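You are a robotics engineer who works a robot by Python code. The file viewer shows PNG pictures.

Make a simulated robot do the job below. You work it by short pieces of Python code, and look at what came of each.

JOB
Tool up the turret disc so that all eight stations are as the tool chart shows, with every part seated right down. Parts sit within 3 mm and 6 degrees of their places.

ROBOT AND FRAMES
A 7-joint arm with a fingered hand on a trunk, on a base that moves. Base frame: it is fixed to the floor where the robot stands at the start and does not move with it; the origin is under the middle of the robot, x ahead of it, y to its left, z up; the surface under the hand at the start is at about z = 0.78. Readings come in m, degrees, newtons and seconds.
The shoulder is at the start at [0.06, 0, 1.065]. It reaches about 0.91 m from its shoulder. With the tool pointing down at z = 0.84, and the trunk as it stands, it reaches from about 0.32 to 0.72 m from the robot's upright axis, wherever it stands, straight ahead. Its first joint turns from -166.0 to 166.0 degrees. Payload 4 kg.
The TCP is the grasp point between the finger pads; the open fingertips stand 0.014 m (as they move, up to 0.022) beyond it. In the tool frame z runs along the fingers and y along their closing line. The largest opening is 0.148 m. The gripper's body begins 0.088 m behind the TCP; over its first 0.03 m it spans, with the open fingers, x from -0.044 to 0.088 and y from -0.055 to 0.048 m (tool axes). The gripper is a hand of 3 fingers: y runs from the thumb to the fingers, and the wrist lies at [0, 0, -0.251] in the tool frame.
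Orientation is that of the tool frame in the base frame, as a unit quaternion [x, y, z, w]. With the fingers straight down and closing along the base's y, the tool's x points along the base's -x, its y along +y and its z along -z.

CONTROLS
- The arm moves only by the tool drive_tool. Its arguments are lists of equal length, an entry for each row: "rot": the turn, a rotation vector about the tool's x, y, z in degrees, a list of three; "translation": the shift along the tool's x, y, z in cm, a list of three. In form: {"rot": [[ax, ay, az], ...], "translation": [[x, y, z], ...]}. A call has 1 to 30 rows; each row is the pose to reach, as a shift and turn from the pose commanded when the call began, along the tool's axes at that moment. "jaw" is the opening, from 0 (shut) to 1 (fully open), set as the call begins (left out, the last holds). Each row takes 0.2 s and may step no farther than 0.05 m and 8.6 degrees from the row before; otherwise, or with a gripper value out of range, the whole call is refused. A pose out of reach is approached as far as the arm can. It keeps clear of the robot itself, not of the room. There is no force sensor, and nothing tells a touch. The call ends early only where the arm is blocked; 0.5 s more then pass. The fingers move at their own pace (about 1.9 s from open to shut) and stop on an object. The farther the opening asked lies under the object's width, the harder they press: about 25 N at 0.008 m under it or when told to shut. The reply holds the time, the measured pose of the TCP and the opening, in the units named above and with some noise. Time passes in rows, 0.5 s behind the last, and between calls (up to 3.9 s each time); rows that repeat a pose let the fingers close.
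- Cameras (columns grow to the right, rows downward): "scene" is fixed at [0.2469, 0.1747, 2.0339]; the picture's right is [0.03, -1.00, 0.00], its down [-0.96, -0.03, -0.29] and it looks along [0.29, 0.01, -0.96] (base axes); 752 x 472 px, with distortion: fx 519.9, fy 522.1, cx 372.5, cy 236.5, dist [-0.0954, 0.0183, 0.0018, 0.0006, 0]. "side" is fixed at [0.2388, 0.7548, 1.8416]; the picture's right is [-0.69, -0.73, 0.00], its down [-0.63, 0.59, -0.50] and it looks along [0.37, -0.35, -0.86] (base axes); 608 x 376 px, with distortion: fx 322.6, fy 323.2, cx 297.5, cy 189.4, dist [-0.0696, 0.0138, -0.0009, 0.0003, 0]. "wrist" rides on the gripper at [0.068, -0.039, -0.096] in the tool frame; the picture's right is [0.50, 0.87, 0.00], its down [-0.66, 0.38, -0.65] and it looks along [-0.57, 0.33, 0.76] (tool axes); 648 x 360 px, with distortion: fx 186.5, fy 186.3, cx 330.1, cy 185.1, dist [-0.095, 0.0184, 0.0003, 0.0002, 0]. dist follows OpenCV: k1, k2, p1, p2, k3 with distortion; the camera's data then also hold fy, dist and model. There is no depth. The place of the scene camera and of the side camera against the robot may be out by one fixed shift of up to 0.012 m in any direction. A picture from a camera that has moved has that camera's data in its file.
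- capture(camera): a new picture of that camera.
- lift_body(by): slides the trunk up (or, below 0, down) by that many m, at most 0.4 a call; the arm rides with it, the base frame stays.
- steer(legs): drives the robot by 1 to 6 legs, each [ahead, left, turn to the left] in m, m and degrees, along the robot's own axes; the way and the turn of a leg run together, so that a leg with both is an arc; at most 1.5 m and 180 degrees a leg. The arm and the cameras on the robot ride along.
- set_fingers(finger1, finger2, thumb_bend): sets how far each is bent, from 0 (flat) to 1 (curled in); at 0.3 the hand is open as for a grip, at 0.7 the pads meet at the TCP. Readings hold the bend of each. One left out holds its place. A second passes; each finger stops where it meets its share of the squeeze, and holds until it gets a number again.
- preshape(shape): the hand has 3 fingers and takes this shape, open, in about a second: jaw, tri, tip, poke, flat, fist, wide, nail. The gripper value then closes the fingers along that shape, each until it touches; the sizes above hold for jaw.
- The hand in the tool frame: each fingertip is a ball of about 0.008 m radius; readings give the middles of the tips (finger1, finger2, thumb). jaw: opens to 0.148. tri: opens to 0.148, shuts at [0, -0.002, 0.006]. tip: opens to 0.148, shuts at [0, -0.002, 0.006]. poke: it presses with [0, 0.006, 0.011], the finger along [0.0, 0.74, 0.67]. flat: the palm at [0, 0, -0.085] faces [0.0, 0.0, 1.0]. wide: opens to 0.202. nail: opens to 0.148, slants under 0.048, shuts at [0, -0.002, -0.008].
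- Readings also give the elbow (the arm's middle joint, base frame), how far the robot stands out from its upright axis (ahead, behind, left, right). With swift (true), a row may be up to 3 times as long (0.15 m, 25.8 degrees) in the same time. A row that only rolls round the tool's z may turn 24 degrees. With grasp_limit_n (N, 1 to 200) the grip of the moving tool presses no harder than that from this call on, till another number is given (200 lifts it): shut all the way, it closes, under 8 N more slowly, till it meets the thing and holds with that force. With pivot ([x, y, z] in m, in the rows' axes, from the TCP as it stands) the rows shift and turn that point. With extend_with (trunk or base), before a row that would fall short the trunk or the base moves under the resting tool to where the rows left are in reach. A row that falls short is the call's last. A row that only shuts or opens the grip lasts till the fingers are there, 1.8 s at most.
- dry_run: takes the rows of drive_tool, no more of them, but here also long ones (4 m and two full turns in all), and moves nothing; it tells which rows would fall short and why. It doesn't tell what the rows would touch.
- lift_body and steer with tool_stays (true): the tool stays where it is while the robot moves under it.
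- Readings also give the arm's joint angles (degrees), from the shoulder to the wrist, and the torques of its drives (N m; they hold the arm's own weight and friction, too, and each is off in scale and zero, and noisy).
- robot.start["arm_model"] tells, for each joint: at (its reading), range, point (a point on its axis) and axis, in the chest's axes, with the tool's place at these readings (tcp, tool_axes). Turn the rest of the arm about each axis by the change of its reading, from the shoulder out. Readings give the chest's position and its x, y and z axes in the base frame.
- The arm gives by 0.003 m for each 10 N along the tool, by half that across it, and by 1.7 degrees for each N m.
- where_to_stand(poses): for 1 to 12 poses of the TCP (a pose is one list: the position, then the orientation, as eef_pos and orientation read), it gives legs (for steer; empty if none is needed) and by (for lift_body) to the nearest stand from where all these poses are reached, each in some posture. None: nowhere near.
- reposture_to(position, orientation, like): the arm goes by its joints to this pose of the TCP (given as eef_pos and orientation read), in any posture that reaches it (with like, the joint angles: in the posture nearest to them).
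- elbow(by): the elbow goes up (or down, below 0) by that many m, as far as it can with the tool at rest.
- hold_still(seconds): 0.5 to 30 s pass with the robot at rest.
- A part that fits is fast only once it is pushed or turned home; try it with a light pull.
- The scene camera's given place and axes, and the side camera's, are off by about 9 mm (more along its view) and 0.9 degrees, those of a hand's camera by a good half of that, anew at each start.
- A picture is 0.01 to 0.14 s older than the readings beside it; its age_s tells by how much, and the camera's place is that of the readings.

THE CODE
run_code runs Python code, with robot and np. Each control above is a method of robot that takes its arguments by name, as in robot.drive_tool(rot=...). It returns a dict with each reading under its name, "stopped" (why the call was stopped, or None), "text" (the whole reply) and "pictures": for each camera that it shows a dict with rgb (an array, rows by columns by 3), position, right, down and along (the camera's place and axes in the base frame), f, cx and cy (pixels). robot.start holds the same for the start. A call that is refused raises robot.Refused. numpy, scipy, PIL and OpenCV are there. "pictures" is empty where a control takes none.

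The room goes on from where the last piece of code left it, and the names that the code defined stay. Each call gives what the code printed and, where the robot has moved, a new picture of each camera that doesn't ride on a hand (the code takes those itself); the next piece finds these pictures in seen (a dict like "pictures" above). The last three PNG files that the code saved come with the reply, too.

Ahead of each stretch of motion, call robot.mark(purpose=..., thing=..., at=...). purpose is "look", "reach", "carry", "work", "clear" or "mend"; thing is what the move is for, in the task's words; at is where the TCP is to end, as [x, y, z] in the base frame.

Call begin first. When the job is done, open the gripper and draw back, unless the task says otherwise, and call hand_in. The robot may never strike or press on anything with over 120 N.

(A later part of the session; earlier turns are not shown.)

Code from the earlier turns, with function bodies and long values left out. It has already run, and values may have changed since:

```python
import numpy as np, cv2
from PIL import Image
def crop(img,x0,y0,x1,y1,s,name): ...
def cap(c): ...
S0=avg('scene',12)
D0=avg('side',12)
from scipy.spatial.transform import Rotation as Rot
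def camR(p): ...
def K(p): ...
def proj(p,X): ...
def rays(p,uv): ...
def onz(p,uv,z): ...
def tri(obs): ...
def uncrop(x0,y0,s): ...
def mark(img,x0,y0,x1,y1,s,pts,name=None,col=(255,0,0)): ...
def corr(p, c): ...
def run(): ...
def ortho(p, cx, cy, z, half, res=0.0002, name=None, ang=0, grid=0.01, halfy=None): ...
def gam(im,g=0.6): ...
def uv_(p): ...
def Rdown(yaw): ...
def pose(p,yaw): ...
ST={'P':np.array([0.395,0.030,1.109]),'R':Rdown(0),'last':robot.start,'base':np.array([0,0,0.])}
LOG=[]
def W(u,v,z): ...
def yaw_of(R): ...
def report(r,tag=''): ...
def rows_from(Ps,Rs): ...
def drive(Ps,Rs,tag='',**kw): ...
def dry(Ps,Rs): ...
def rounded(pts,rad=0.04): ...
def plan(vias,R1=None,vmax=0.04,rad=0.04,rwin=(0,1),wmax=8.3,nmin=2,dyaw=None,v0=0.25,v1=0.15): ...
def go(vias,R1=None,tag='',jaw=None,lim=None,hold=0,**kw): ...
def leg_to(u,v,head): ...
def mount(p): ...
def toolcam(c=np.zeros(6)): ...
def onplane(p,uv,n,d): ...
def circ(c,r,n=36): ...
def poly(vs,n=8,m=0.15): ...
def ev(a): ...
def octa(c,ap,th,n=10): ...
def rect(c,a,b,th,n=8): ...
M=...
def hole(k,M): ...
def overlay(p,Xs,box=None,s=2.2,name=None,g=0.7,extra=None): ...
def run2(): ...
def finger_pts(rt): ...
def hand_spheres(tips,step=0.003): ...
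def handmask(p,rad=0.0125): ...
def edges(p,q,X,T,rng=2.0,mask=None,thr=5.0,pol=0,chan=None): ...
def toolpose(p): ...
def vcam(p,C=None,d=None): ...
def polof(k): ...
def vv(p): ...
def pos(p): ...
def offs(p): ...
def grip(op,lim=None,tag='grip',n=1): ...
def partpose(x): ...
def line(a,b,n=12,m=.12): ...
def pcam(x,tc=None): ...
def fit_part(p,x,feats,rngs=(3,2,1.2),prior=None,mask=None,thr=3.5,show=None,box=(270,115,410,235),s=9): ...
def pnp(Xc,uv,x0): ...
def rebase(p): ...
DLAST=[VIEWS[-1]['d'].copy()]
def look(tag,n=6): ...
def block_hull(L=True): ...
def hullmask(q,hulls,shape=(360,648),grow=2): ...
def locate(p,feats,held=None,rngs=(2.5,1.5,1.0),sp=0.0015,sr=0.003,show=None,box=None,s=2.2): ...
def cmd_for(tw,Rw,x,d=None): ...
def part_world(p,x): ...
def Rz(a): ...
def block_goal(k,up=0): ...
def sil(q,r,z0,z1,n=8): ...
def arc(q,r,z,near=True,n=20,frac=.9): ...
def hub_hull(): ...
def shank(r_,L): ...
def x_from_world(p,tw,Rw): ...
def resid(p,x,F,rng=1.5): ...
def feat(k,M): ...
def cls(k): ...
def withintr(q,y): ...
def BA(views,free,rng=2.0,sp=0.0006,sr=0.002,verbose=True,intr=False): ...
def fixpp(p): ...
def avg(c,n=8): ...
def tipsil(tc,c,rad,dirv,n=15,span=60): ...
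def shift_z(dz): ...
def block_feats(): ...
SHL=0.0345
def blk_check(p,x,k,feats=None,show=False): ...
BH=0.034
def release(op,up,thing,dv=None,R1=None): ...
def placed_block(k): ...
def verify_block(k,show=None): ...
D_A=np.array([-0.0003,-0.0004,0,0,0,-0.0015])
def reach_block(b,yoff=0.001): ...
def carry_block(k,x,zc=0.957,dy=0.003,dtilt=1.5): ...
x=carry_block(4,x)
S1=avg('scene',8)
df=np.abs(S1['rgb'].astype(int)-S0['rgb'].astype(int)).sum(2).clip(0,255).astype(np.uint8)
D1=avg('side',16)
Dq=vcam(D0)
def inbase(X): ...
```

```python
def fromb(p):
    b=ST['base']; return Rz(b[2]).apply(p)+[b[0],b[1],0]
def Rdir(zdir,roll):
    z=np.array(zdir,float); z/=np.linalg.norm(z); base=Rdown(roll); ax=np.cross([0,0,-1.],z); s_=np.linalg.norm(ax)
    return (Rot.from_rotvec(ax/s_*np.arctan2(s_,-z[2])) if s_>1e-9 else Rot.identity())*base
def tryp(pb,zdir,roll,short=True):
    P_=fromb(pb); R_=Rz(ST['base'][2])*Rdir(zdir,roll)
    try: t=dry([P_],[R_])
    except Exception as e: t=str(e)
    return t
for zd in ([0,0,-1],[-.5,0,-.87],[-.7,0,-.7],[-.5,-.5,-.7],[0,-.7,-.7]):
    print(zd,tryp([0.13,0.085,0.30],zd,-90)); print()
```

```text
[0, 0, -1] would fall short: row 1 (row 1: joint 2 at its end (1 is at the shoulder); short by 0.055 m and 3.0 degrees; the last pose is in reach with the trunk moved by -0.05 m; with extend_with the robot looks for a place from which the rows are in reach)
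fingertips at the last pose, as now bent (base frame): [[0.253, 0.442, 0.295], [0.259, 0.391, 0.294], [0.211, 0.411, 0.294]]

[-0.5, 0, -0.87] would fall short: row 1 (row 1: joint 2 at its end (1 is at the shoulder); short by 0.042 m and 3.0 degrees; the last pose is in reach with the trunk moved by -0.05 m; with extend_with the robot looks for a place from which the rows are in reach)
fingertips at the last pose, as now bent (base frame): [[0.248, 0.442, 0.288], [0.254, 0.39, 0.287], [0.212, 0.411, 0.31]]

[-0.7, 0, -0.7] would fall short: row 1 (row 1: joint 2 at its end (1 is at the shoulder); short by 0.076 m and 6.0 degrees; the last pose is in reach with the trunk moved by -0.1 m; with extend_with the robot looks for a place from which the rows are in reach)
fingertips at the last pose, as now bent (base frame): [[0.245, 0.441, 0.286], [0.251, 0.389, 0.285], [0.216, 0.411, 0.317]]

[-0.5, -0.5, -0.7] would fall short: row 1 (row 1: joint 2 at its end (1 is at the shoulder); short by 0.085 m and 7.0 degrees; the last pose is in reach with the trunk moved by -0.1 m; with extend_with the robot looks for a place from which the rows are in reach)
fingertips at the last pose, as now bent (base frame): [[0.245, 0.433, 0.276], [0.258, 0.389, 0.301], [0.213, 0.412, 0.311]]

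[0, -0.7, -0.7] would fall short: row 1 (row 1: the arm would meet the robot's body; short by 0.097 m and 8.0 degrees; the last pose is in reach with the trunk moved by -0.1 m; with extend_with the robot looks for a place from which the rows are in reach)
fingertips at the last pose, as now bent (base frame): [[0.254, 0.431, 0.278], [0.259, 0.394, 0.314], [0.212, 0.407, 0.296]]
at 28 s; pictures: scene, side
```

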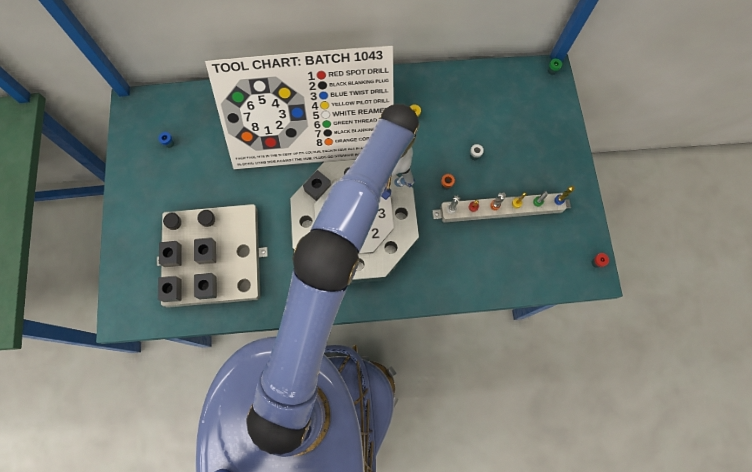

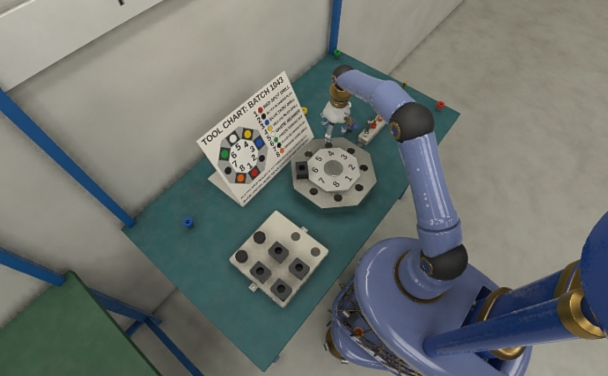

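```python
for zd in ([0,0,-1],[-.7,0,-.7]):
  for z in (0.28,0.26,0.24,0.22,0.20,0.18,0.15):
    t=tryp([0.13,0.085,z],zd,-90); print(zd,z,t.split('\n')[0][20:260])
```

```text
[0, 0, -1] 0.28 w 1 (row 1: joint 2 at its end (1 is at the shoulder); short by 0.081 m and 5.0 degrees; the last pose is in reach with the trunk moved by -0.1 m; with extend_with the robot looks for a place from which the rows are in reach)
[0, 0, -1] 0.26 w 1 (row 1: joint 2 at its end (1 is at the shoulder); short by 0.1 m and 5.0 degrees; no clear posture reaches the last pose from here; it does with the base -0.2 m ahead and 0.0 to the left and the trunk moved by -0.15; with extend_with t
[0, 0, -1] 0.24 w 1 (row 1: joint 2 at its end (1 is at the shoulder); short by 0.119 m and 6.0 degrees; no clear posture reaches the last pose from here; it does with the base -0.2 m ahead and 0.0 to the left and the trunk moved by -0.15; with extend_with
[0, 0, -1] 0.22 w 1 (row 1: joint 2 at its end (1 is at the shoulder); short by 0.142 m and 7.0 degrees; no clear posture reaches the last pose from here; it does with the base -0.2 m ahead and 0.0 to the left and the trunk moved by -0.15; with extend_with
[0, 0, -1] 0.2 w 1 (row 1: joint 2 at its end (1 is at the shoulder); short by 0.161 m and 8.0 degrees; no clear posture reaches the last pose from here; it does with the base -0.2 m ahead and 0.0 to the left and the trunk moved by -0.15; with extend_with
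[0, 0, -1] 0.18 w 1 (row 1: joint 2 at its end (1 is at the shoulder); short by 0.178 m and 9.0 degrees; no clear posture reaches the last pose from here; it does with the base -0.2 m ahead and 0.0 to the left and the trunk moved by -0.15; with extend_with
[0, 0, -1] 0.15 w 1 (row 1: joint 2 at its end (1 is at the shoulder); short by 0.208 m and 10.0 degrees; no clear posture reaches the last pose from here; it does with the base -0.2 m ahead and 0.0 to the left and the trunk moved by -0.15; with extend_wit
[-0.7, 0, -0.7] 0.28 w 1 (row 1: joint 2 at its end (1 is at the shoulder); short by 0.098 m and 8.0 degrees; no clear posture reaches the last pose from here; it does with the base -0.141 m ahead and 0.141 to the left and the trunk moved by -0.15; with extend_
[-0.7, 0, -0.7] 0.26 w 1 (row 1: joint 2 at its end (1 is at the shoulder); short by 0.119 m and 9.0 degrees; no clear posture reaches the last pose from here; it does with the base 0.0 m ahead and -0.2 to the left and the trunk moved by -0.15; with extend_with
[-0.7, 0, -0.7] 0.24 w 1 (row 1: joint 2 at its end (1 is at the shoulder); short by 0.14 m and 10.0 degrees; no clear posture reaches the last pose from here; it does with the base -0.2 m ahead and 0.0 to the left and the trunk moved by -0.3; with extend_with 
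[-0.7, 0, -0.7] 0.22 w 1 (row 1: joint 2 at its end (1 is at the shoulder); short by 0.162 m and 12.0 degrees; no clear posture reaches the last pose from here; it does with the base -0.2 m ahead and 0.0 to the left and the trunk moved by -0.3; with extend_with
[-0.7, 0, -0.7] 0.2 w 1 (row 1: joint 2 at its end (1 is at the shoulder); short by 0.182 m and 13.0 degrees; no clear posture reaches the last pose from here; it does with the base -0.2 m ahead and 0.0 to the left and the trunk moved by -0.3; with extend_with
[-0.7, 0, -0.7] 0.18 w 1 (row 1: joint 2 at its end (1 is at the shoulder); short by 0.204 m and 15.0 degrees; no clear posture reaches the last pose from here; it does with the base -0.2 m ahead and 0.0 to the left and the trunk moved by -0.3; with extend_with
[-0.7, 0, -0.7] 0.15 w 1 (row 1: joint 2 at its end (1 is at the shoulder); short by 0.237 m and 16.0 degrees; no clear posture reaches the last pose from here; it does with the base 0.0 m ahead and -0.2 to the left and the trunk moved by -0.3; with extend_with
at 28 s; pictures: scene, side
```

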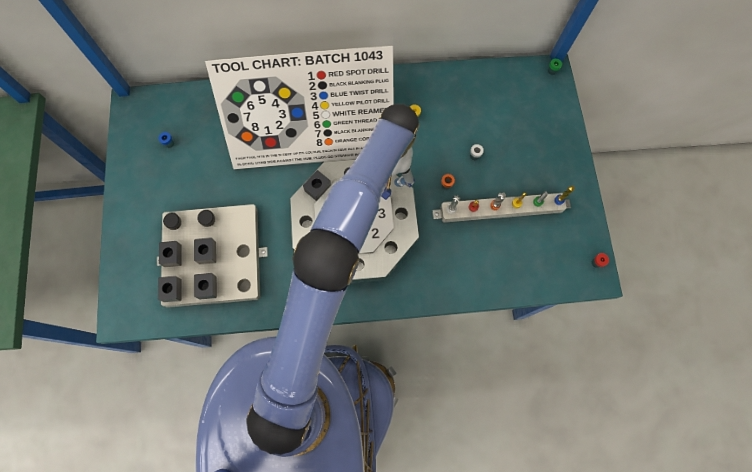

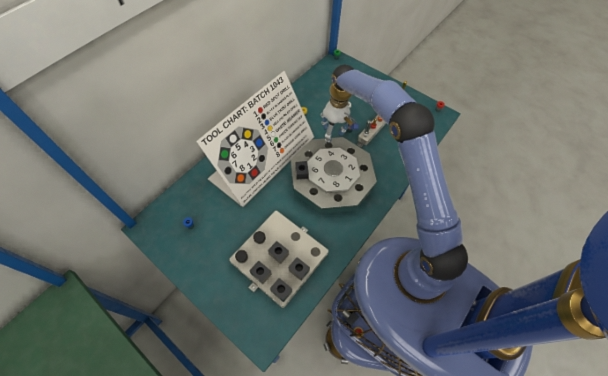

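```python
def reach_block(b,yoff=0.001,zc=0.915,op=0.062):
    R1=Rdown(M[b+'t']-90); tgt=np.array([M[b+'x'],M[b+'y'],M['bz']-0.0052])-R1.apply([0,yoff,0])
    robot.mark(purpose='reach',thing='holder block in the tray',at=tgt.tolist())
    c=tgt-D_A[:3]; R1=Rot.from_rotvec(D_A[3:]).inv()*R1
    vias=[[c[0],c[1],max(ST['P'][2],zc)],c]
    r=go(vias,R1,'to '+b,vmax=0.04,rwin=(0,.75),rad=0.06,jaw=op/0.148)
    DLAST[0]=D_A.copy(); p=look('pre '+b,4)
    return fit_part(p,[0,yoff,-0.005,0,0,0],block_feats(),(3,1.5,1),mask=handmask(p,0.009))
def find_block(p,x,show=None):
    best=None; mk=handmask(p,0.009)
    for dy_ in (0,0.002,0.004,0.006,0.008):
      for dt in (0,2,4,6):
        for dz in (0,0.0015):
          xx=x+np.array([0,dy_,dz,np.radians(dt),0,0]); q=pcam(xx); sc=0
          for X,T,pol in block_feats().values():
            I,Q,N=edges(p,q,X[::2],T[::2],1.2,mk,thr=5,pol=pol); sc+=len(I)
          if best is None or sc>best[0]: best=(sc,xx)
    print(' score',best[0]); return fit_part(p,best[1],block_feats(),(2,1.2,1),mask=mk,show=show)
def pick_block(x,k):
    r=grip(0); print(r['fingertips'],r['bend'])
    p=look('held',4); x=fit_part(p,x+[0,0.002,0,0.02,0,0],block_feats(),(3,1.5,1),mask=handmask(p,0.009))
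    robot.mark(purpose='carry',thing='holder block for station %d'%k,at=(block_goal(k)[0]-[0,0,0.005]).tolist())
    P0=ST['P'].copy(); sh=ST['R'].apply([0,-0.002,0])
    r=go([P0+sh+[0,0,0.012],P0+sh+[0,0,0.046]],tag='lift',vmax=0.016,rad=0.005); print(r['fingertips'],r['bend'])
    p=look('lifted',6); return find_block(p,x,'a.png')
x=reach_block('b4')
assert np.abs(x[:3]-[0,0.001,-0.005]).max()<0.002
x=pick_block(x,4)
```

```text
to b4 t 32.3 pos [0.4544 0.5551 0.8474] err mm [-0.9  1.8 -1.3] deg [-0.16 -0.01  0.05] open 0.0629 stopped None
   q [-32.6, 23.1, 1.1, 126.7, -1.1, 30.4, 34.5] tq [0.67, -12.42, -0.19, -3.31, -0.04, -0.15, 0.02] trunk [-0.5, 0.09]
 in hand mm [-0.98  1.78 -4.63] deg [0.15 0.49 0.33] n 120 med 0.09 sd [0.12 0.1  0.17] [0.21 0.18 0.25]
grip t 33.8 pos [0.4545 0.5535 0.8492] err mm [-0.8  0.2  0.5] deg [-0.17  0.15  0.05] open 0.0461 stopped None
   q [-32.6, 23.0, 1.1, 126.8, -1.1, 30.5, 34.4] tq [1.39, -13.48, -0.9, -5.44, -0.25, -0.6, -0.01] trunk [-0.5, 0.09]
[[0.0274, 0.013, 0.0049], [-0.0273, 0.0139, 0.0051], [-0.001, -0.0269, 0.004]] [0.59, 0.59, 0.58]
 in hand mm [-0.18  5.61 -4.98] deg [ 2.32  0.04 -0.04] n 96 med 0.08 sd [0.13 0.11 0.2 ] [0.23 0.22 0.32]
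lift t 35.2 pos [0.453  0.5527 0.8962] err mm [-0.3 -0.4  1.5] deg [-0.17  0.15  0.05] open 0.0448 stopped None
   q [-32.2, 16.3, 1.3, 125.5, -0.7, 38.5, 33.9] tq [0.43, -12.89, -0.4, -6.01, -0.07, -0.06, 0.06] trunk [-0.5, 0.09]
[[0.0259, 0.0141, 0.005], [-0.0273, 0.0139, 0.0051], [0.0009, -0.0232, 0.0029]] [0.59, 0.58, 0.6]
 score 43
 in hand mm [-0.35 10.12 -3.4 ] deg [ 6.54  0.64 -0.3 ] n 95 med 0.09 sd [0.14 0.1  0.2 ] [0.21 0.26 0.36]
at 35 s; pictures: scene, side, a.png
```

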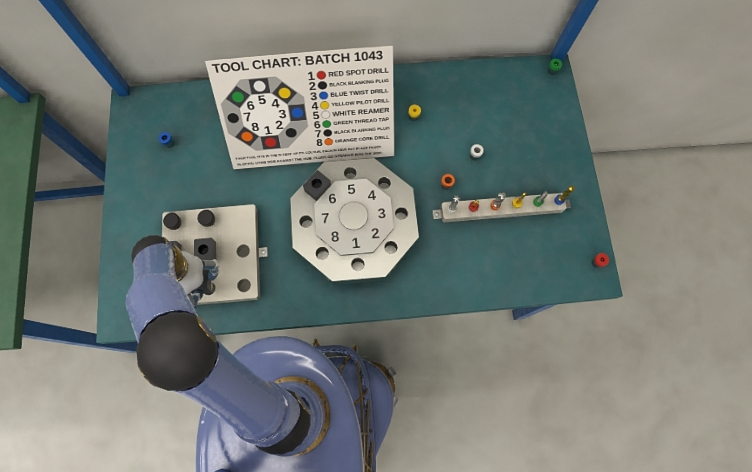

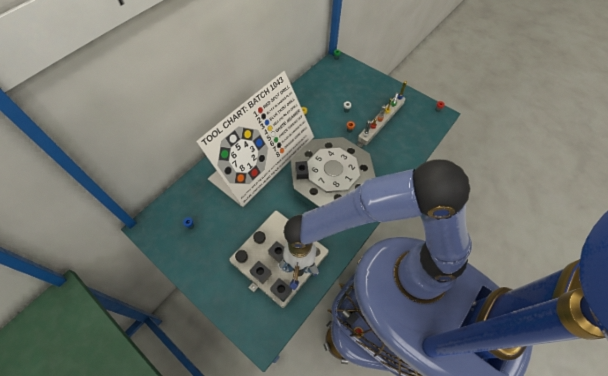

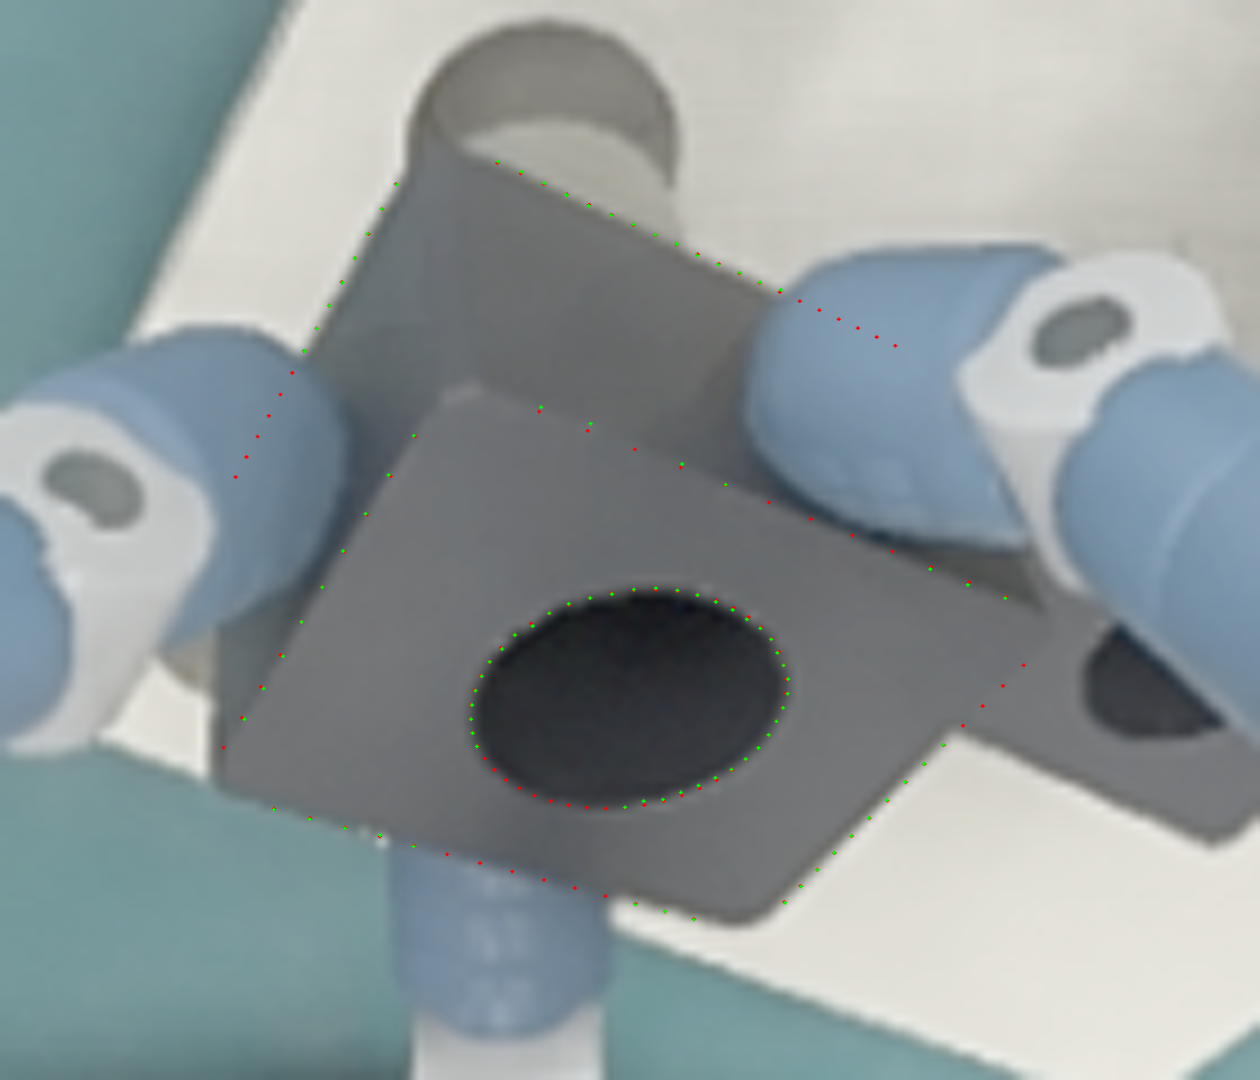

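```python
def carry_block(k,x,zc=0.957,hover=0.008,dyaw=None):
    DLAST[0]=D_A.copy()
    Pc,Rc=cmd_for(*block_goal(k,SHL+hover),x)
    P0=ST['P'].copy()
    vias=[[P0[0],P0[1],zc],[Pc[0],Pc[1],zc],Pc]
    L=np.linalg.norm(np.diff(np.array([P0]+vias),axis=0),axis=1).sum()
    r=go(vias,Rc,'over %d'%k,vmax=0.034,rwin=(0.03/L,1-0.03/L),rad=[0.025,0.035],v0=.2,dyaw=dyaw)
    p=look('over %d'%k,8); print(r['fingertips'])
    return blk_check(p,x,k,show=True)
x=carry_block(4,x)
```

```text
over 4 t 39.8 pos [0.7179 0.136  0.9151] err mm [-0.7  1.  -1.6] deg [-0.1   0.12  0.06] open 0.0431 stopped None
   q [23.9, 42.8, -7.7, 75.9, 13.1, 59.8, -80.8] tq [0.13, -22.68, -1.2, -7.36, 0.22, -0.17, 0.07] trunk [-0.5, 0.09]
[[0.0259, 0.0141, 0.005], [-0.027, 0.0135, 0.0051], [0.0002, -0.0226, 0.0039]]
 in hand mm [-0.3  10.94 -2.75] deg [ 5.71  0.87 -1.08] n 89 med 0.13 sd [0.15 0.11 0.22] [0.22 0.26 0.39]
 hand off mm [-0.17  0.47 -0.2 ] deg [ 0.11 -0.02  0.06] n 107 med 0.15 sd [0.18 0.17 0.18] [0.08 0.12 0.06]
 tip-hole [1.07 2.65 7.28] top-goal [ 0.62  1.6  41.77] deg [ 0.87 -0.38  0.94]
at 40 s; pictures: scene, side, a.png, b.png
```

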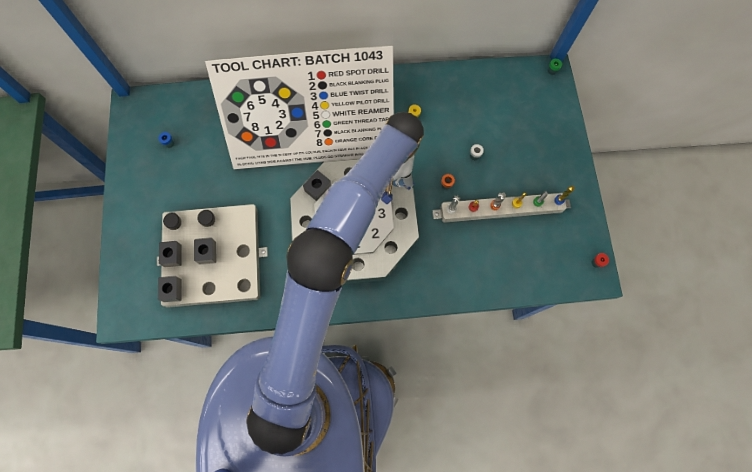

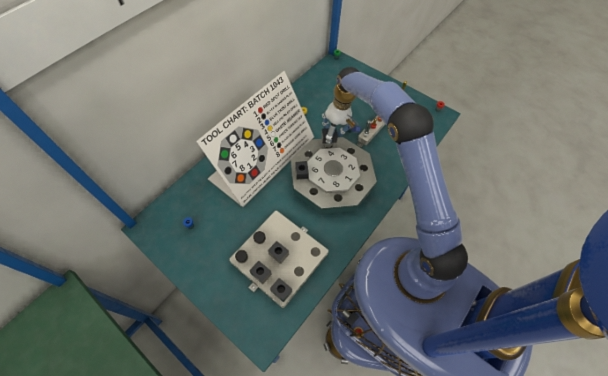

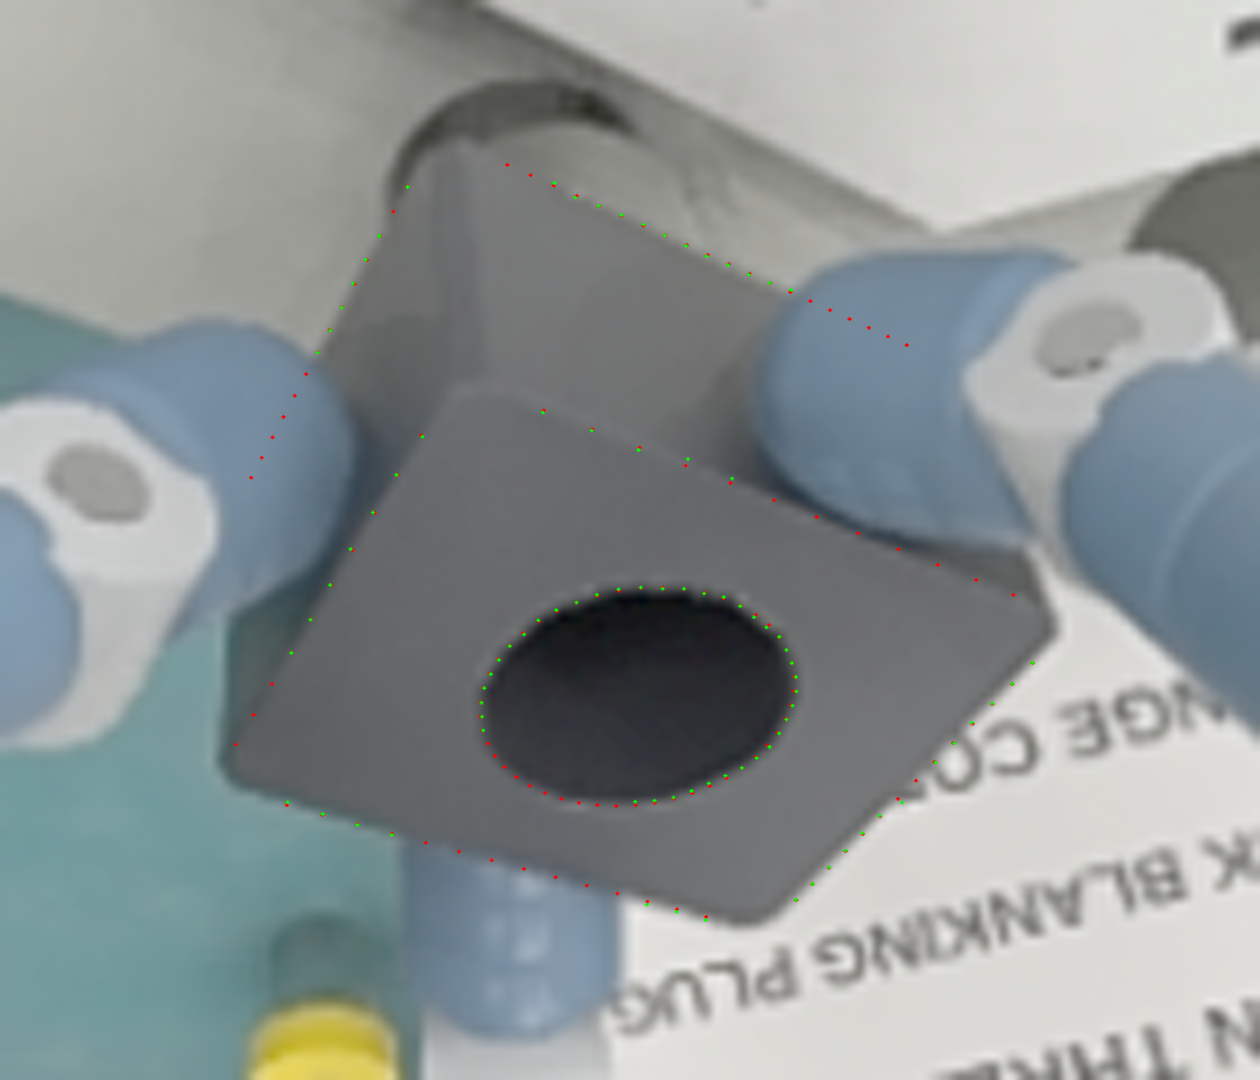

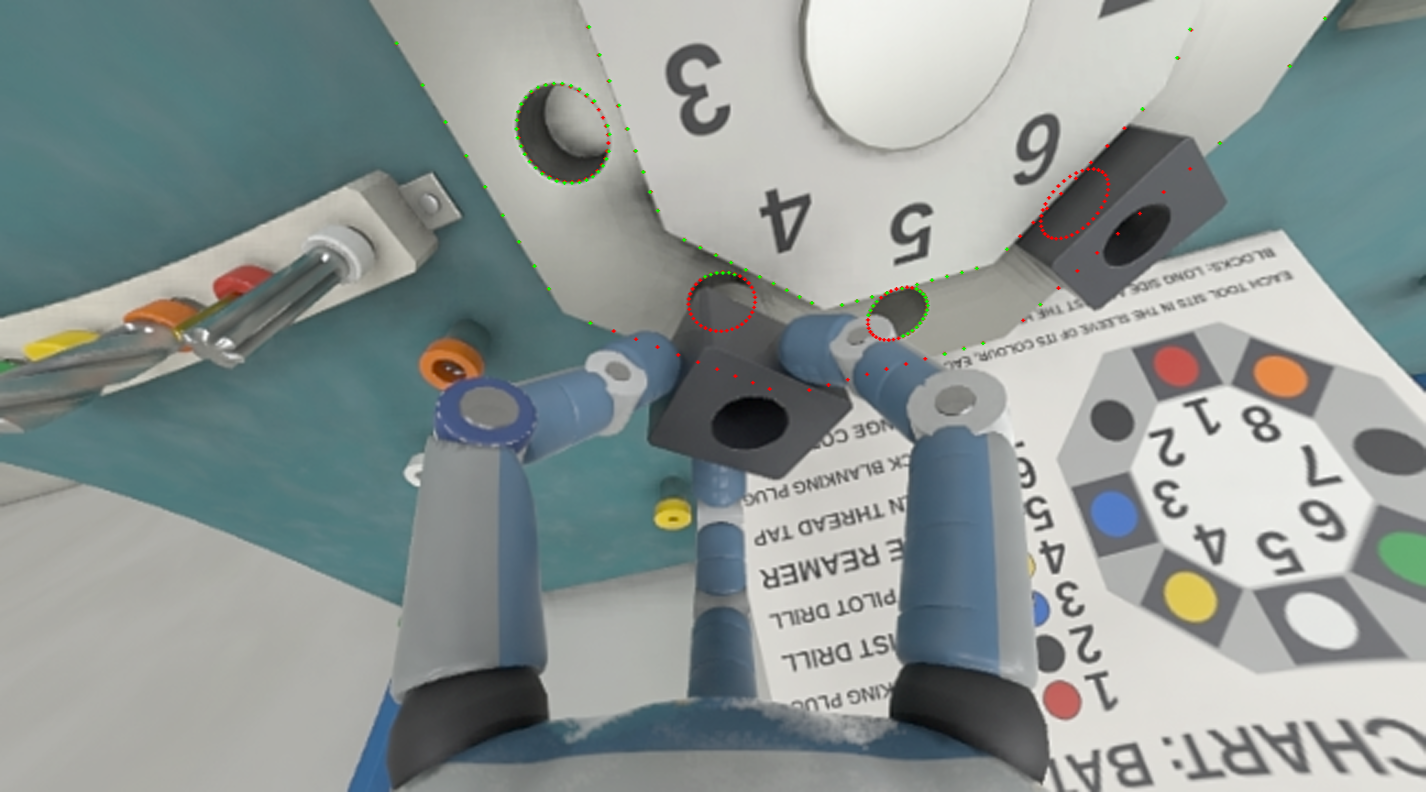

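```python
def enter_block(k,x,depth=0.005):
    Pa,Ra=cmd_for(*block_goal(k,SHL+0.003),x); Pb,_=cmd_for(*block_goal(k,SHL-depth),x)
    r=drive([Pa,Pa+(Pb-Pa)*.3,Pa+(Pb-Pa)*.65,Pb],[Ra]*4,'enter %d'%k)
    p=look('enter %d'%k); x=blk_check(p,x,k,show=True)
    tw,Rw=part_world(p,x); return x,(tw+Rw.apply([0,0,-BH-SHL])-hole(k,M))
def seat_block(k,x):
    Pb,Rb=cmd_for(*block_goal(k,-0.0025),x)
    r=go([Pb],Rb,'seat %d'%k,vmax=0.009,v0=.6,v1=.3,rwin=(0,.5))
    DLAST[0][2]+=0.0015
    p=look('seat %d'%k); x=blk_check(p,x,k,show=True)
    tw,Rw=part_world(p,x); return x,tw-block_goal(k)[0]
x,e=enter_block(4,x)
if e[2]<-0.004:
    x,e=seat_block(4,x)
    if abs(e[2])<0.0008:
        release(0.062,0.04,'holder block in station 4'); verify_block(4,'a.png')
```

```text
enter 4 t 41.0 pos [0.7187 0.1326 0.9034] err mm [ 0.9 -0.9 -1.2] deg [0.16 0.01 0.01] open 0.0431 stopped None
   q [23.6, 43.7, -8.1, 76.6, 12.8, 58.1, -79.8] tq [0.59, -22.12, -1.22, -7.31, 0.17, -0.31, 0.04] trunk [-0.5, 0.09]
 in hand mm [-0.24 10.94 -2.7 ] deg [ 5.56  0.95 -0.83] n 90 med 0.14 sd [0.16 0.12 0.22] [0.21 0.3  0.4 ]
 hand off mm [ 0.14 -0.2  -0.68] deg [ 0.25 -0.03  0.02] n 90 med 0.16 sd [0.15 0.17 0.18] [0.09 0.12 0.06]
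 tip-hole [ 0.31 -0.26 -5.51] top-goal [ 0.27 -0.64 28.99] deg [ 0.32 -0.03 -0.28]
seat 4 t 42.2 pos [0.7187 0.1344 0.8739] err mm [1.1 0.3 0.8] deg [ 0.15  0.08 -0.03] open 0.0431 stopped None
   q [23.6, 46.2, -7.6, 77.8, 12.8, 54.5, -80.3] tq [1.07, -19.03, -1.15, -5.44, -0.08, 0.16, 0.0] trunk [-0.5, 0.09]
 in hand mm [-0.23 11.06 -3.22] deg [6.1  0.97 0.04] n 81 med 0.11 sd [0.17 0.12 0.22] [0.22 0.3  0.41]
 hand off mm [ 0.33 -0.56  0.66] deg [0.4  0.06 0.06] n 72 med 0.19 sd [0.1  0.12 0.15] [0.07 0.11 0.05]
 tip-hole [ -0.33  -0.56 -35.11] top-goal [ 0.22 -0.3  -0.61] deg [-0.22  0.46 -0.83]
release t 44.3 pos [0.7171 0.1339 0.9113] err mm [-0.5 -0.2 -1.8] deg [-0.04 -0.09 -0.04] open 0.0614 stopped None
   q [23.5, 43.0, -7.9, 76.5, 12.0, 58.7, -79.5] tq [0.77, -17.67, -0.89, -5.8, -0.03, -0.03, 0.01] trunk [-0.5, 0.09]
 hand off mm [-0.41 -0.38 -2.04] deg [ 0.22 -0.02 -0.01] n 80 med 0.22 sd [0.18 0.18 0.2 ] [0.08 0.13 0.06]
 in hand mm [-0.47  7.85 33.97] deg [ 5.85  2.13 -0.4 ] n 107 med 0.11 sd [0.17 0.15 0.31] [0.3  0.32 0.36]
 placed 4 [ 0.39 -0.33 -0.65] [ 0.49  1.12 -0.41]
at 44 s; pictures: scene, side, b.png, a.png
```

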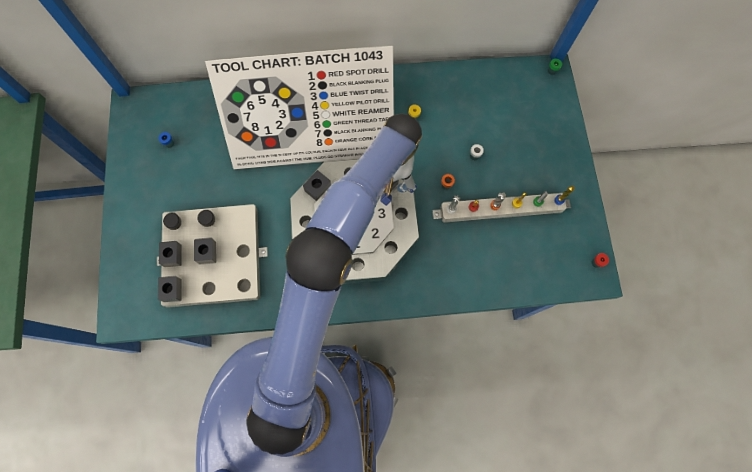

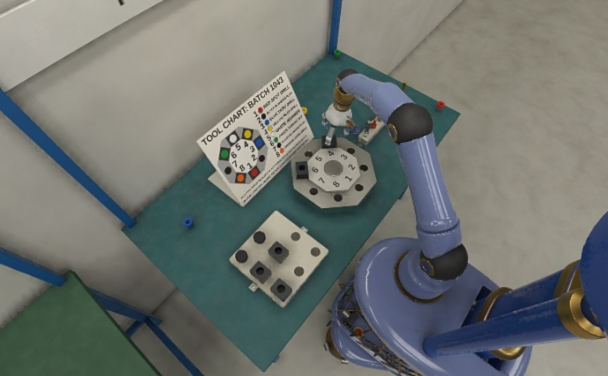

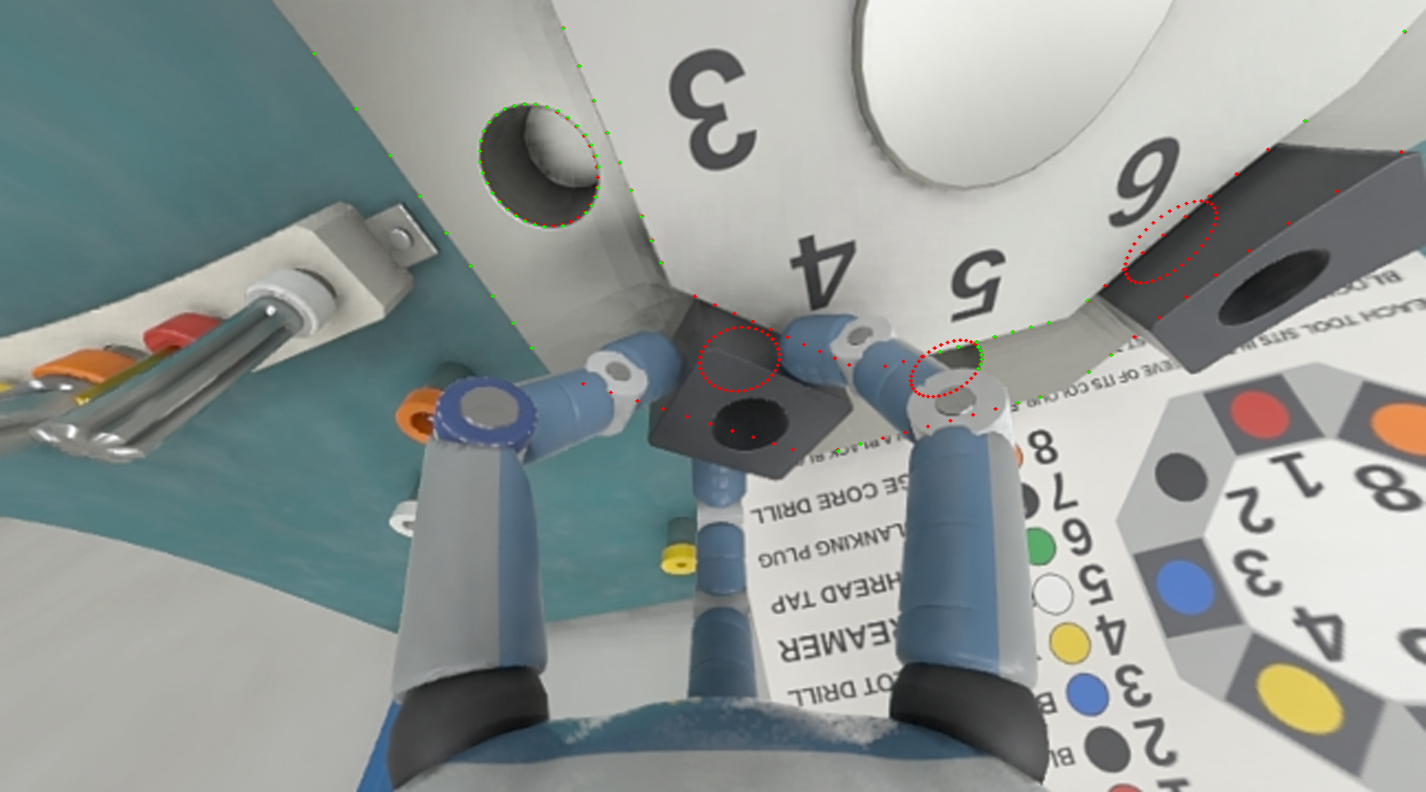

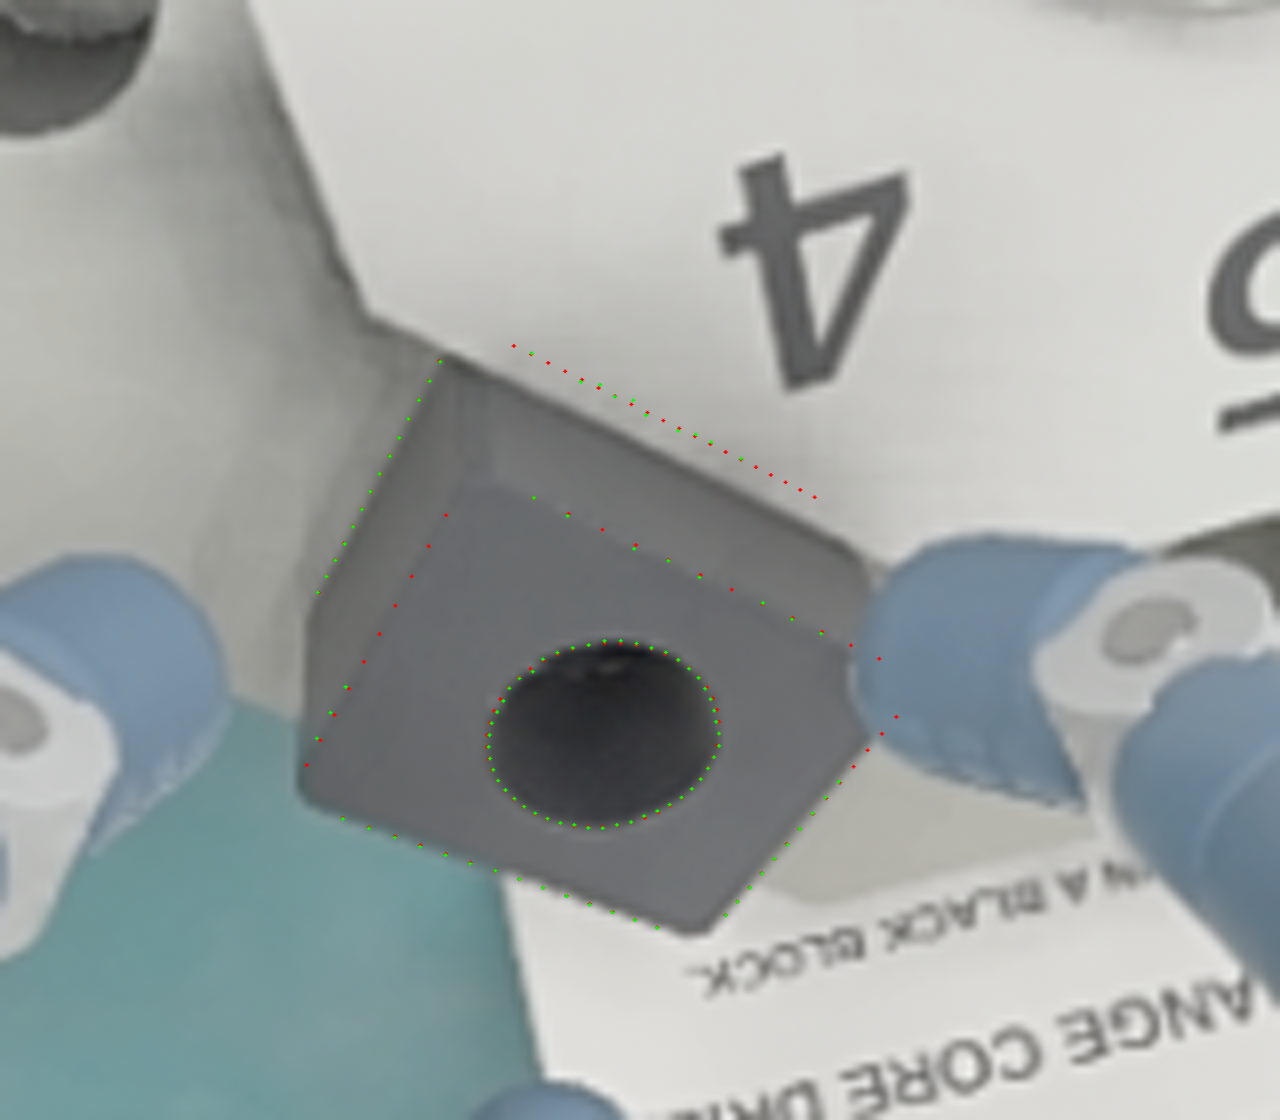

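```python
x=reach_block('b3',zc=0.915,op=0.061)
assert np.abs(x[:3]-[0,0.001,-0.005]).max()<0.002
x=pick_block(x,5)
assert abs(x[1]-0.010)<0.003 and x[2]<-0.002
x=carry_block(5,x+np.array([0,0.0006,0.0005,-0.01,0,0]))
```

```text
to b3 t 47.8 pos [0.5392 0.5648 0.8476] err mm [-0.2  1.  -1.1] deg [ 0.08  0.09 -0.14] open 0.0613 stopped None
   q [-36.9, 31.9, -12.0, 111.0, 10.5, 38.0, 18.4] tq [0.81, -14.88, -1.11, -3.89, 0.0, -0.14, 0.01] trunk [-0.5, 0.09]
 in hand mm [-1.14  1.51 -5.47] deg [-0.05  0.17 -0.  ] n 119 med 0.12 sd [0.11 0.08 0.16] [0.19 0.18 0.23]
grip t 48.9 pos [0.5384 0.5644 0.8477] err mm [-1.   0.6 -1. ] deg [ 0.15  0.17 -0.14] open 0.0457 stopped None
   q [-36.9, 31.9, -11.9, 111.1, 10.5, 38.0, 18.4] tq [0.64, -15.62, -1.79, -5.2, -0.17, -0.64, 0.09] trunk [-0.5, 0.09]
[[0.0266, 0.0119, 0.0046], [-0.0276, 0.0129, 0.0046], [-0.0006, -0.0271, 0.0037]] [0.59, 0.58, 0.58]
 in hand mm [-1.02  4.9  -5.79] deg [ 2.53 -0.06  0.34] n 97 med 0.09 sd [0.13 0.11 0.19] [0.26 0.21 0.36]
lift t 50.3 pos [0.5373 0.5649 0.8945] err mm [-0.1  1.3 -0.2] deg [ 0.15  0.17 -0.14] open 0.0426 stopped None
   q [-39.7, 26.5, -15.2, 110.0, 9.9, 44.8, 18.9] tq [0.81, -16.51, -1.32, -6.62, -0.13, -0.04, 0.08] trunk [-0.5, 0.09]
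[[0.0266, 0.0119, 0.0046], [-0.0278, 0.0121, 0.0051], [-0.0004, -0.021, 0.0028]] [0.59, 0.58, 0.6]
 score 34
 in hand mm [-1.02 12.37 -3.04] deg [7.63 0.12 0.01] n 86 med 0.08 sd [0.15 0.12 0.21] [0.22 0.24 0.37]
over 5 t 54.8 pos [0.7479 0.2405 0.9154] err mm [ 0.2  0.7 -1.7] deg [ 0.16  0.21 -0.04] open 0.0413 stopped None
   q [-9.4, 49.7, -38.2, 72.9, 24.1, 64.4, 62.2] tq [0.61, -21.68, -5.39, -7.03, -0.46, -0.17, 0.1] trunk [-0.5, 0.09]
[[0.0266, 0.0119, 0.0046], [-0.0266, 0.0128, 0.0053], [-0.0004, -0.021, 0.0028]]
 in hand mm [-0.84 13.37 -0.44] deg [ 6.82  0.32 -0.61] n 83 med 0.09 sd [0.16 0.12 0.25] [0.25 0.26 0.38]
 hand off mm [-1.07  0.72  0.56] deg [ 0.05  0.11 -0.07] n 117 med 0.13 sd [0.16 0.26 0.29] [0.07 0.08 0.08]
 tip-hole [-0.42  0.3   6.52] top-goal [-0.51  0.49 41.02] deg [-0.16 -0.07  0.65]
at 55 s; pictures: scene, side, a.png, b.png
```

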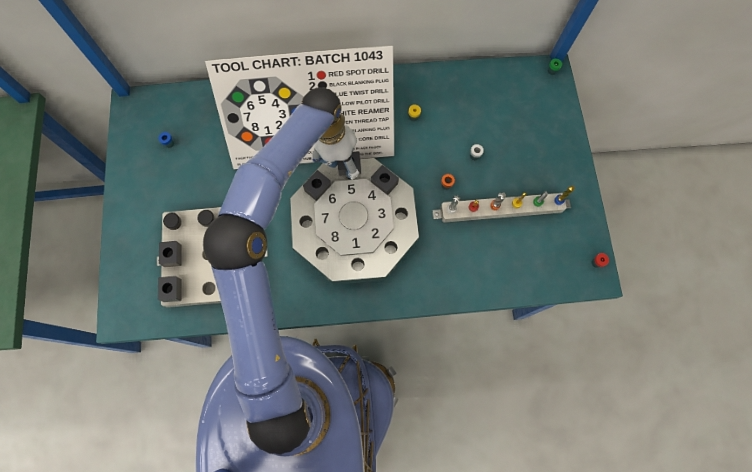

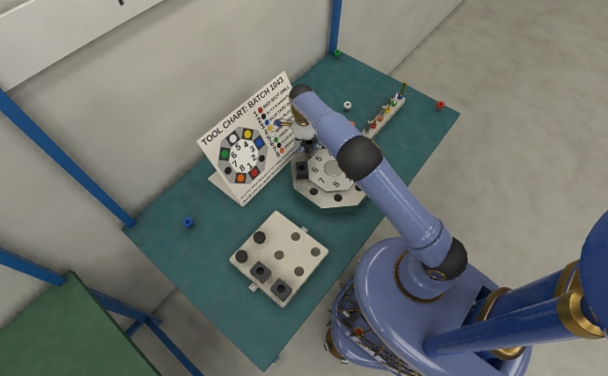

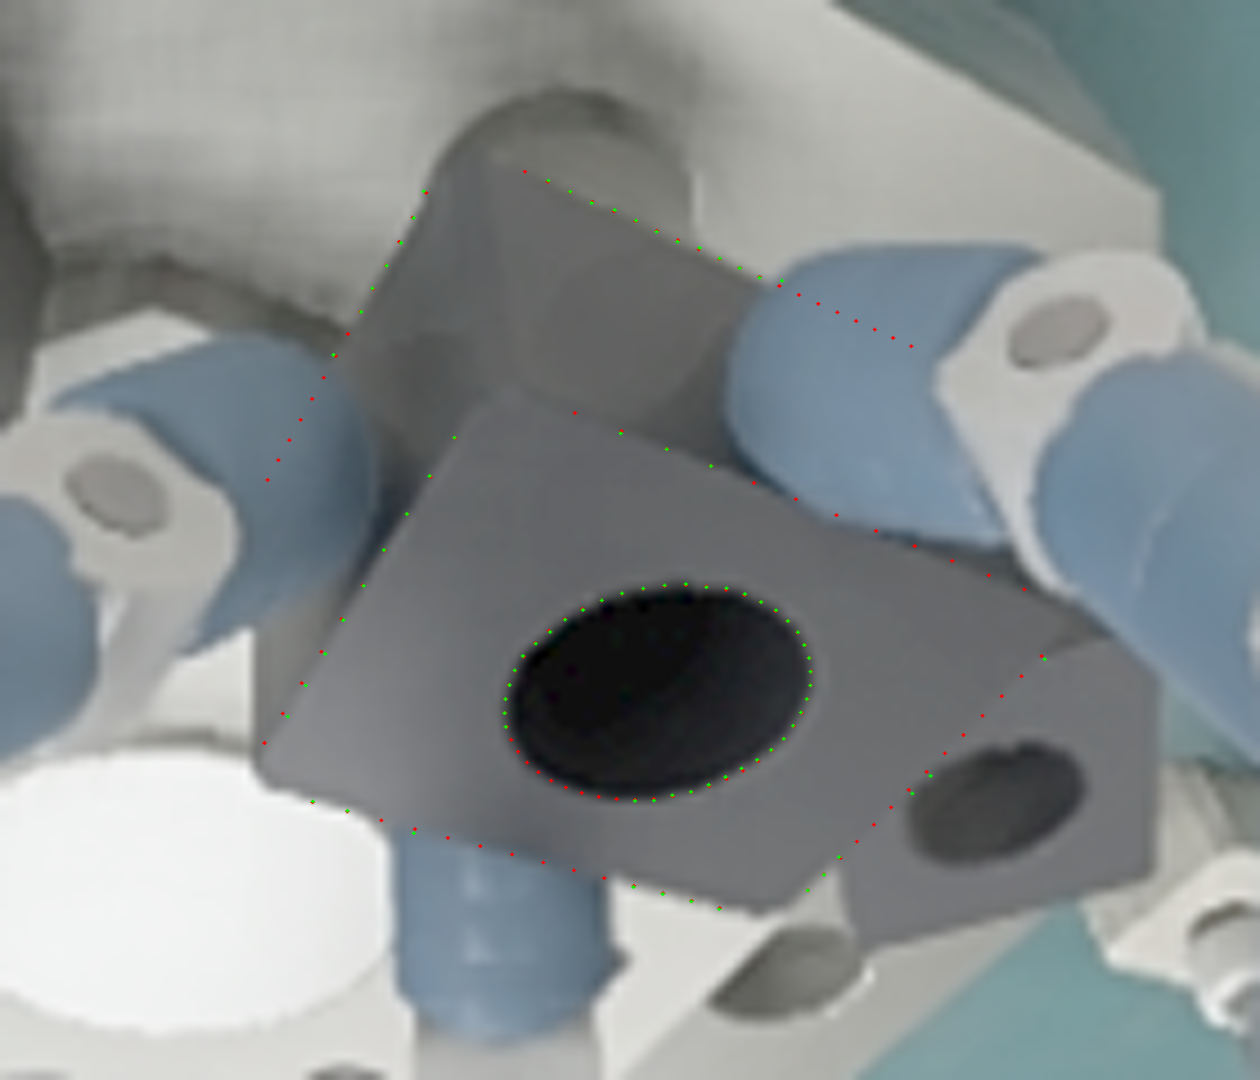

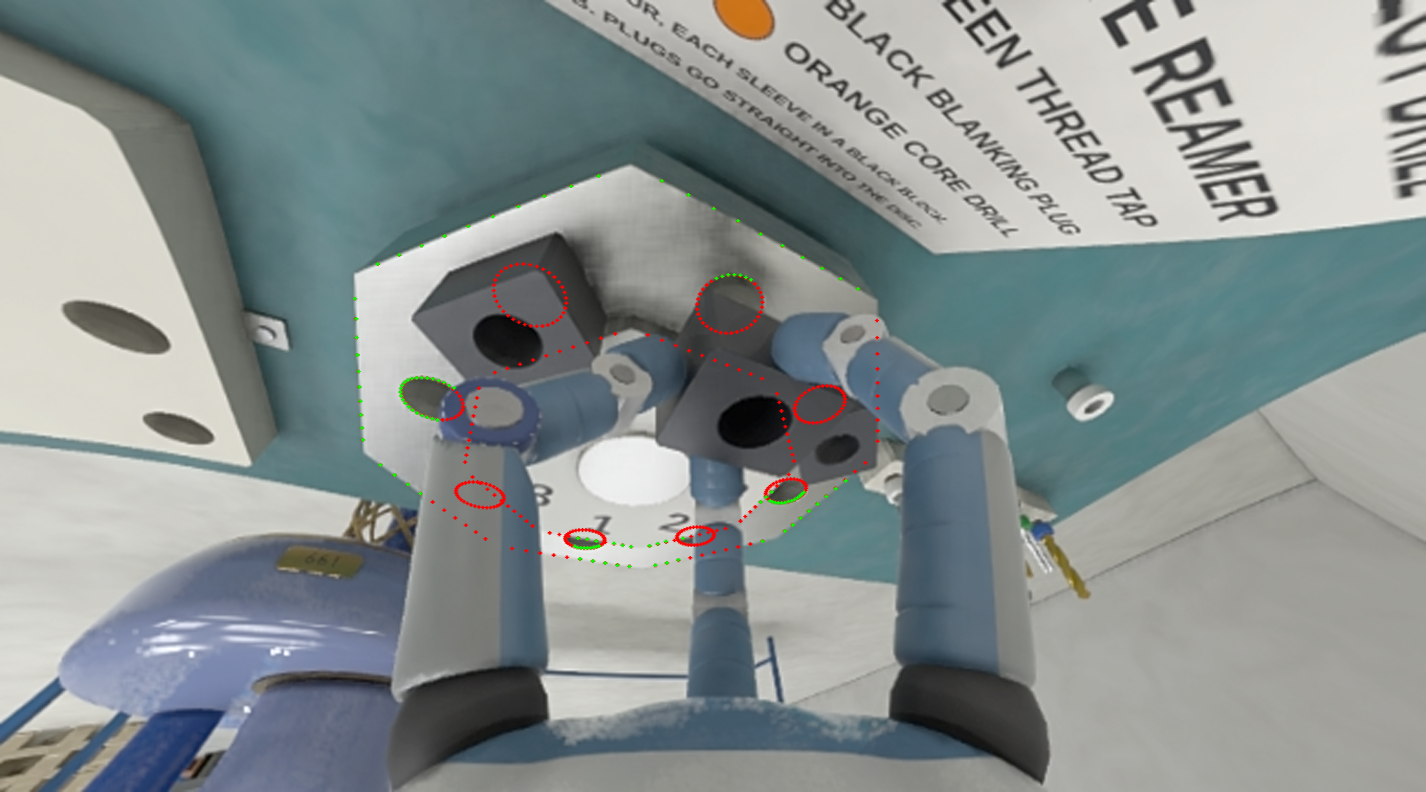

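```python
x,e=enter_block(5,x,0.008)
if e[2]<-0.005:
    x,e=seat_block(5,x)
    if abs(e[2])<0.001:
        release(0.056,0.04,'holder block in station 5'); verify_block(5,'a.png')
```

```text
enter 5 t 56.0 pos [0.7491 0.2404 0.902 ] err mm [ 0.7  1.1 -0.6] deg [0.24 0.11 0.04] open 0.0413 stopped None
   q [-9.0, 50.9, -37.7, 73.3, 24.7, 63.0, 62.3] tq [0.44, -21.81, -5.29, -6.49, -0.46, -0.27, 0.02] trunk [-0.5, 0.09]
 in hand mm [-0.77 13.36 -0.48] deg [ 6.95  0.49 -0.54] n 85 med 0.11 sd [0.16 0.12 0.23] [0.22 0.27 0.39]
 hand off mm [-1.12  0.18  0.51] deg [0.08 0.16 0.08] n 105 med 0.09 sd [0.15 0.26 0.28] [0.06 0.08 0.08]
 tip-hole [ 0.19 -0.31 -8.02] top-goal [ 0.05 -0.51 26.48] deg [ 0.17 -0.12  0.09]
seat 5 t 57.3 pos [0.7481 0.2405 0.8775] err mm [-0.2  0.7  3.9] deg [-0.05 -0.01  0.36] open 0.0414 stopped None
   q [-8.9, 52.9, -36.9, 74.5, 25.3, 59.8, 62.3] tq [0.69, -18.71, -4.95, -4.8, -0.46, -0.56, 0.06] trunk [-0.5, 0.09]
 in hand mm [-0.55 13.19 -0.17] deg [ 7.3   1.12 -0.66] n 92 med 0.14 sd [0.16 0.12 0.23] [0.25 0.26 0.39]
 hand off mm [-1.18 -0.38  3.66] deg [-0.14 -0.01  0.18] n 95 med 0.14 sd [0.16 0.23 0.25] [0.06 0.08 0.08]
 tip-hole [  1.04  -0.15 -34.12] top-goal [ 0.16 -0.39  0.38] deg [ 0.2  -0.74  0.26]
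release t 59.4 pos [0.7486 0.239  0.9145] err mm [ 0.3 -0.8  0.9] deg [-0.17 -0.03  0.25] open 0.0565 stopped None
   q [-9.1, 50.1, -37.9, 72.6, 23.7, 64.2, 62.9] tq [0.04, -18.69, -3.95, -4.58, -0.14, -0.19, 0.06] trunk [-0.5, 0.09]
 hand off mm [-0.82 -1.    1.4 ] deg [-0.19  0.02  0.24] n 100 med 0.07 sd [0.16 0.29 0.29] [0.07 0.08 0.08]
 in hand mm [-1.13  7.86 37.75] deg [ 7.46  1.23 -0.77] n 115 med 0.11 sd [0.17 0.11 0.31] [0.26 0.25 0.28]
 placed 5 [-0.34 -0.6  -0.16] [ 0.33 -0.79  0.43]
at 59 s; pictures: scene, side, b.png, a.png
```

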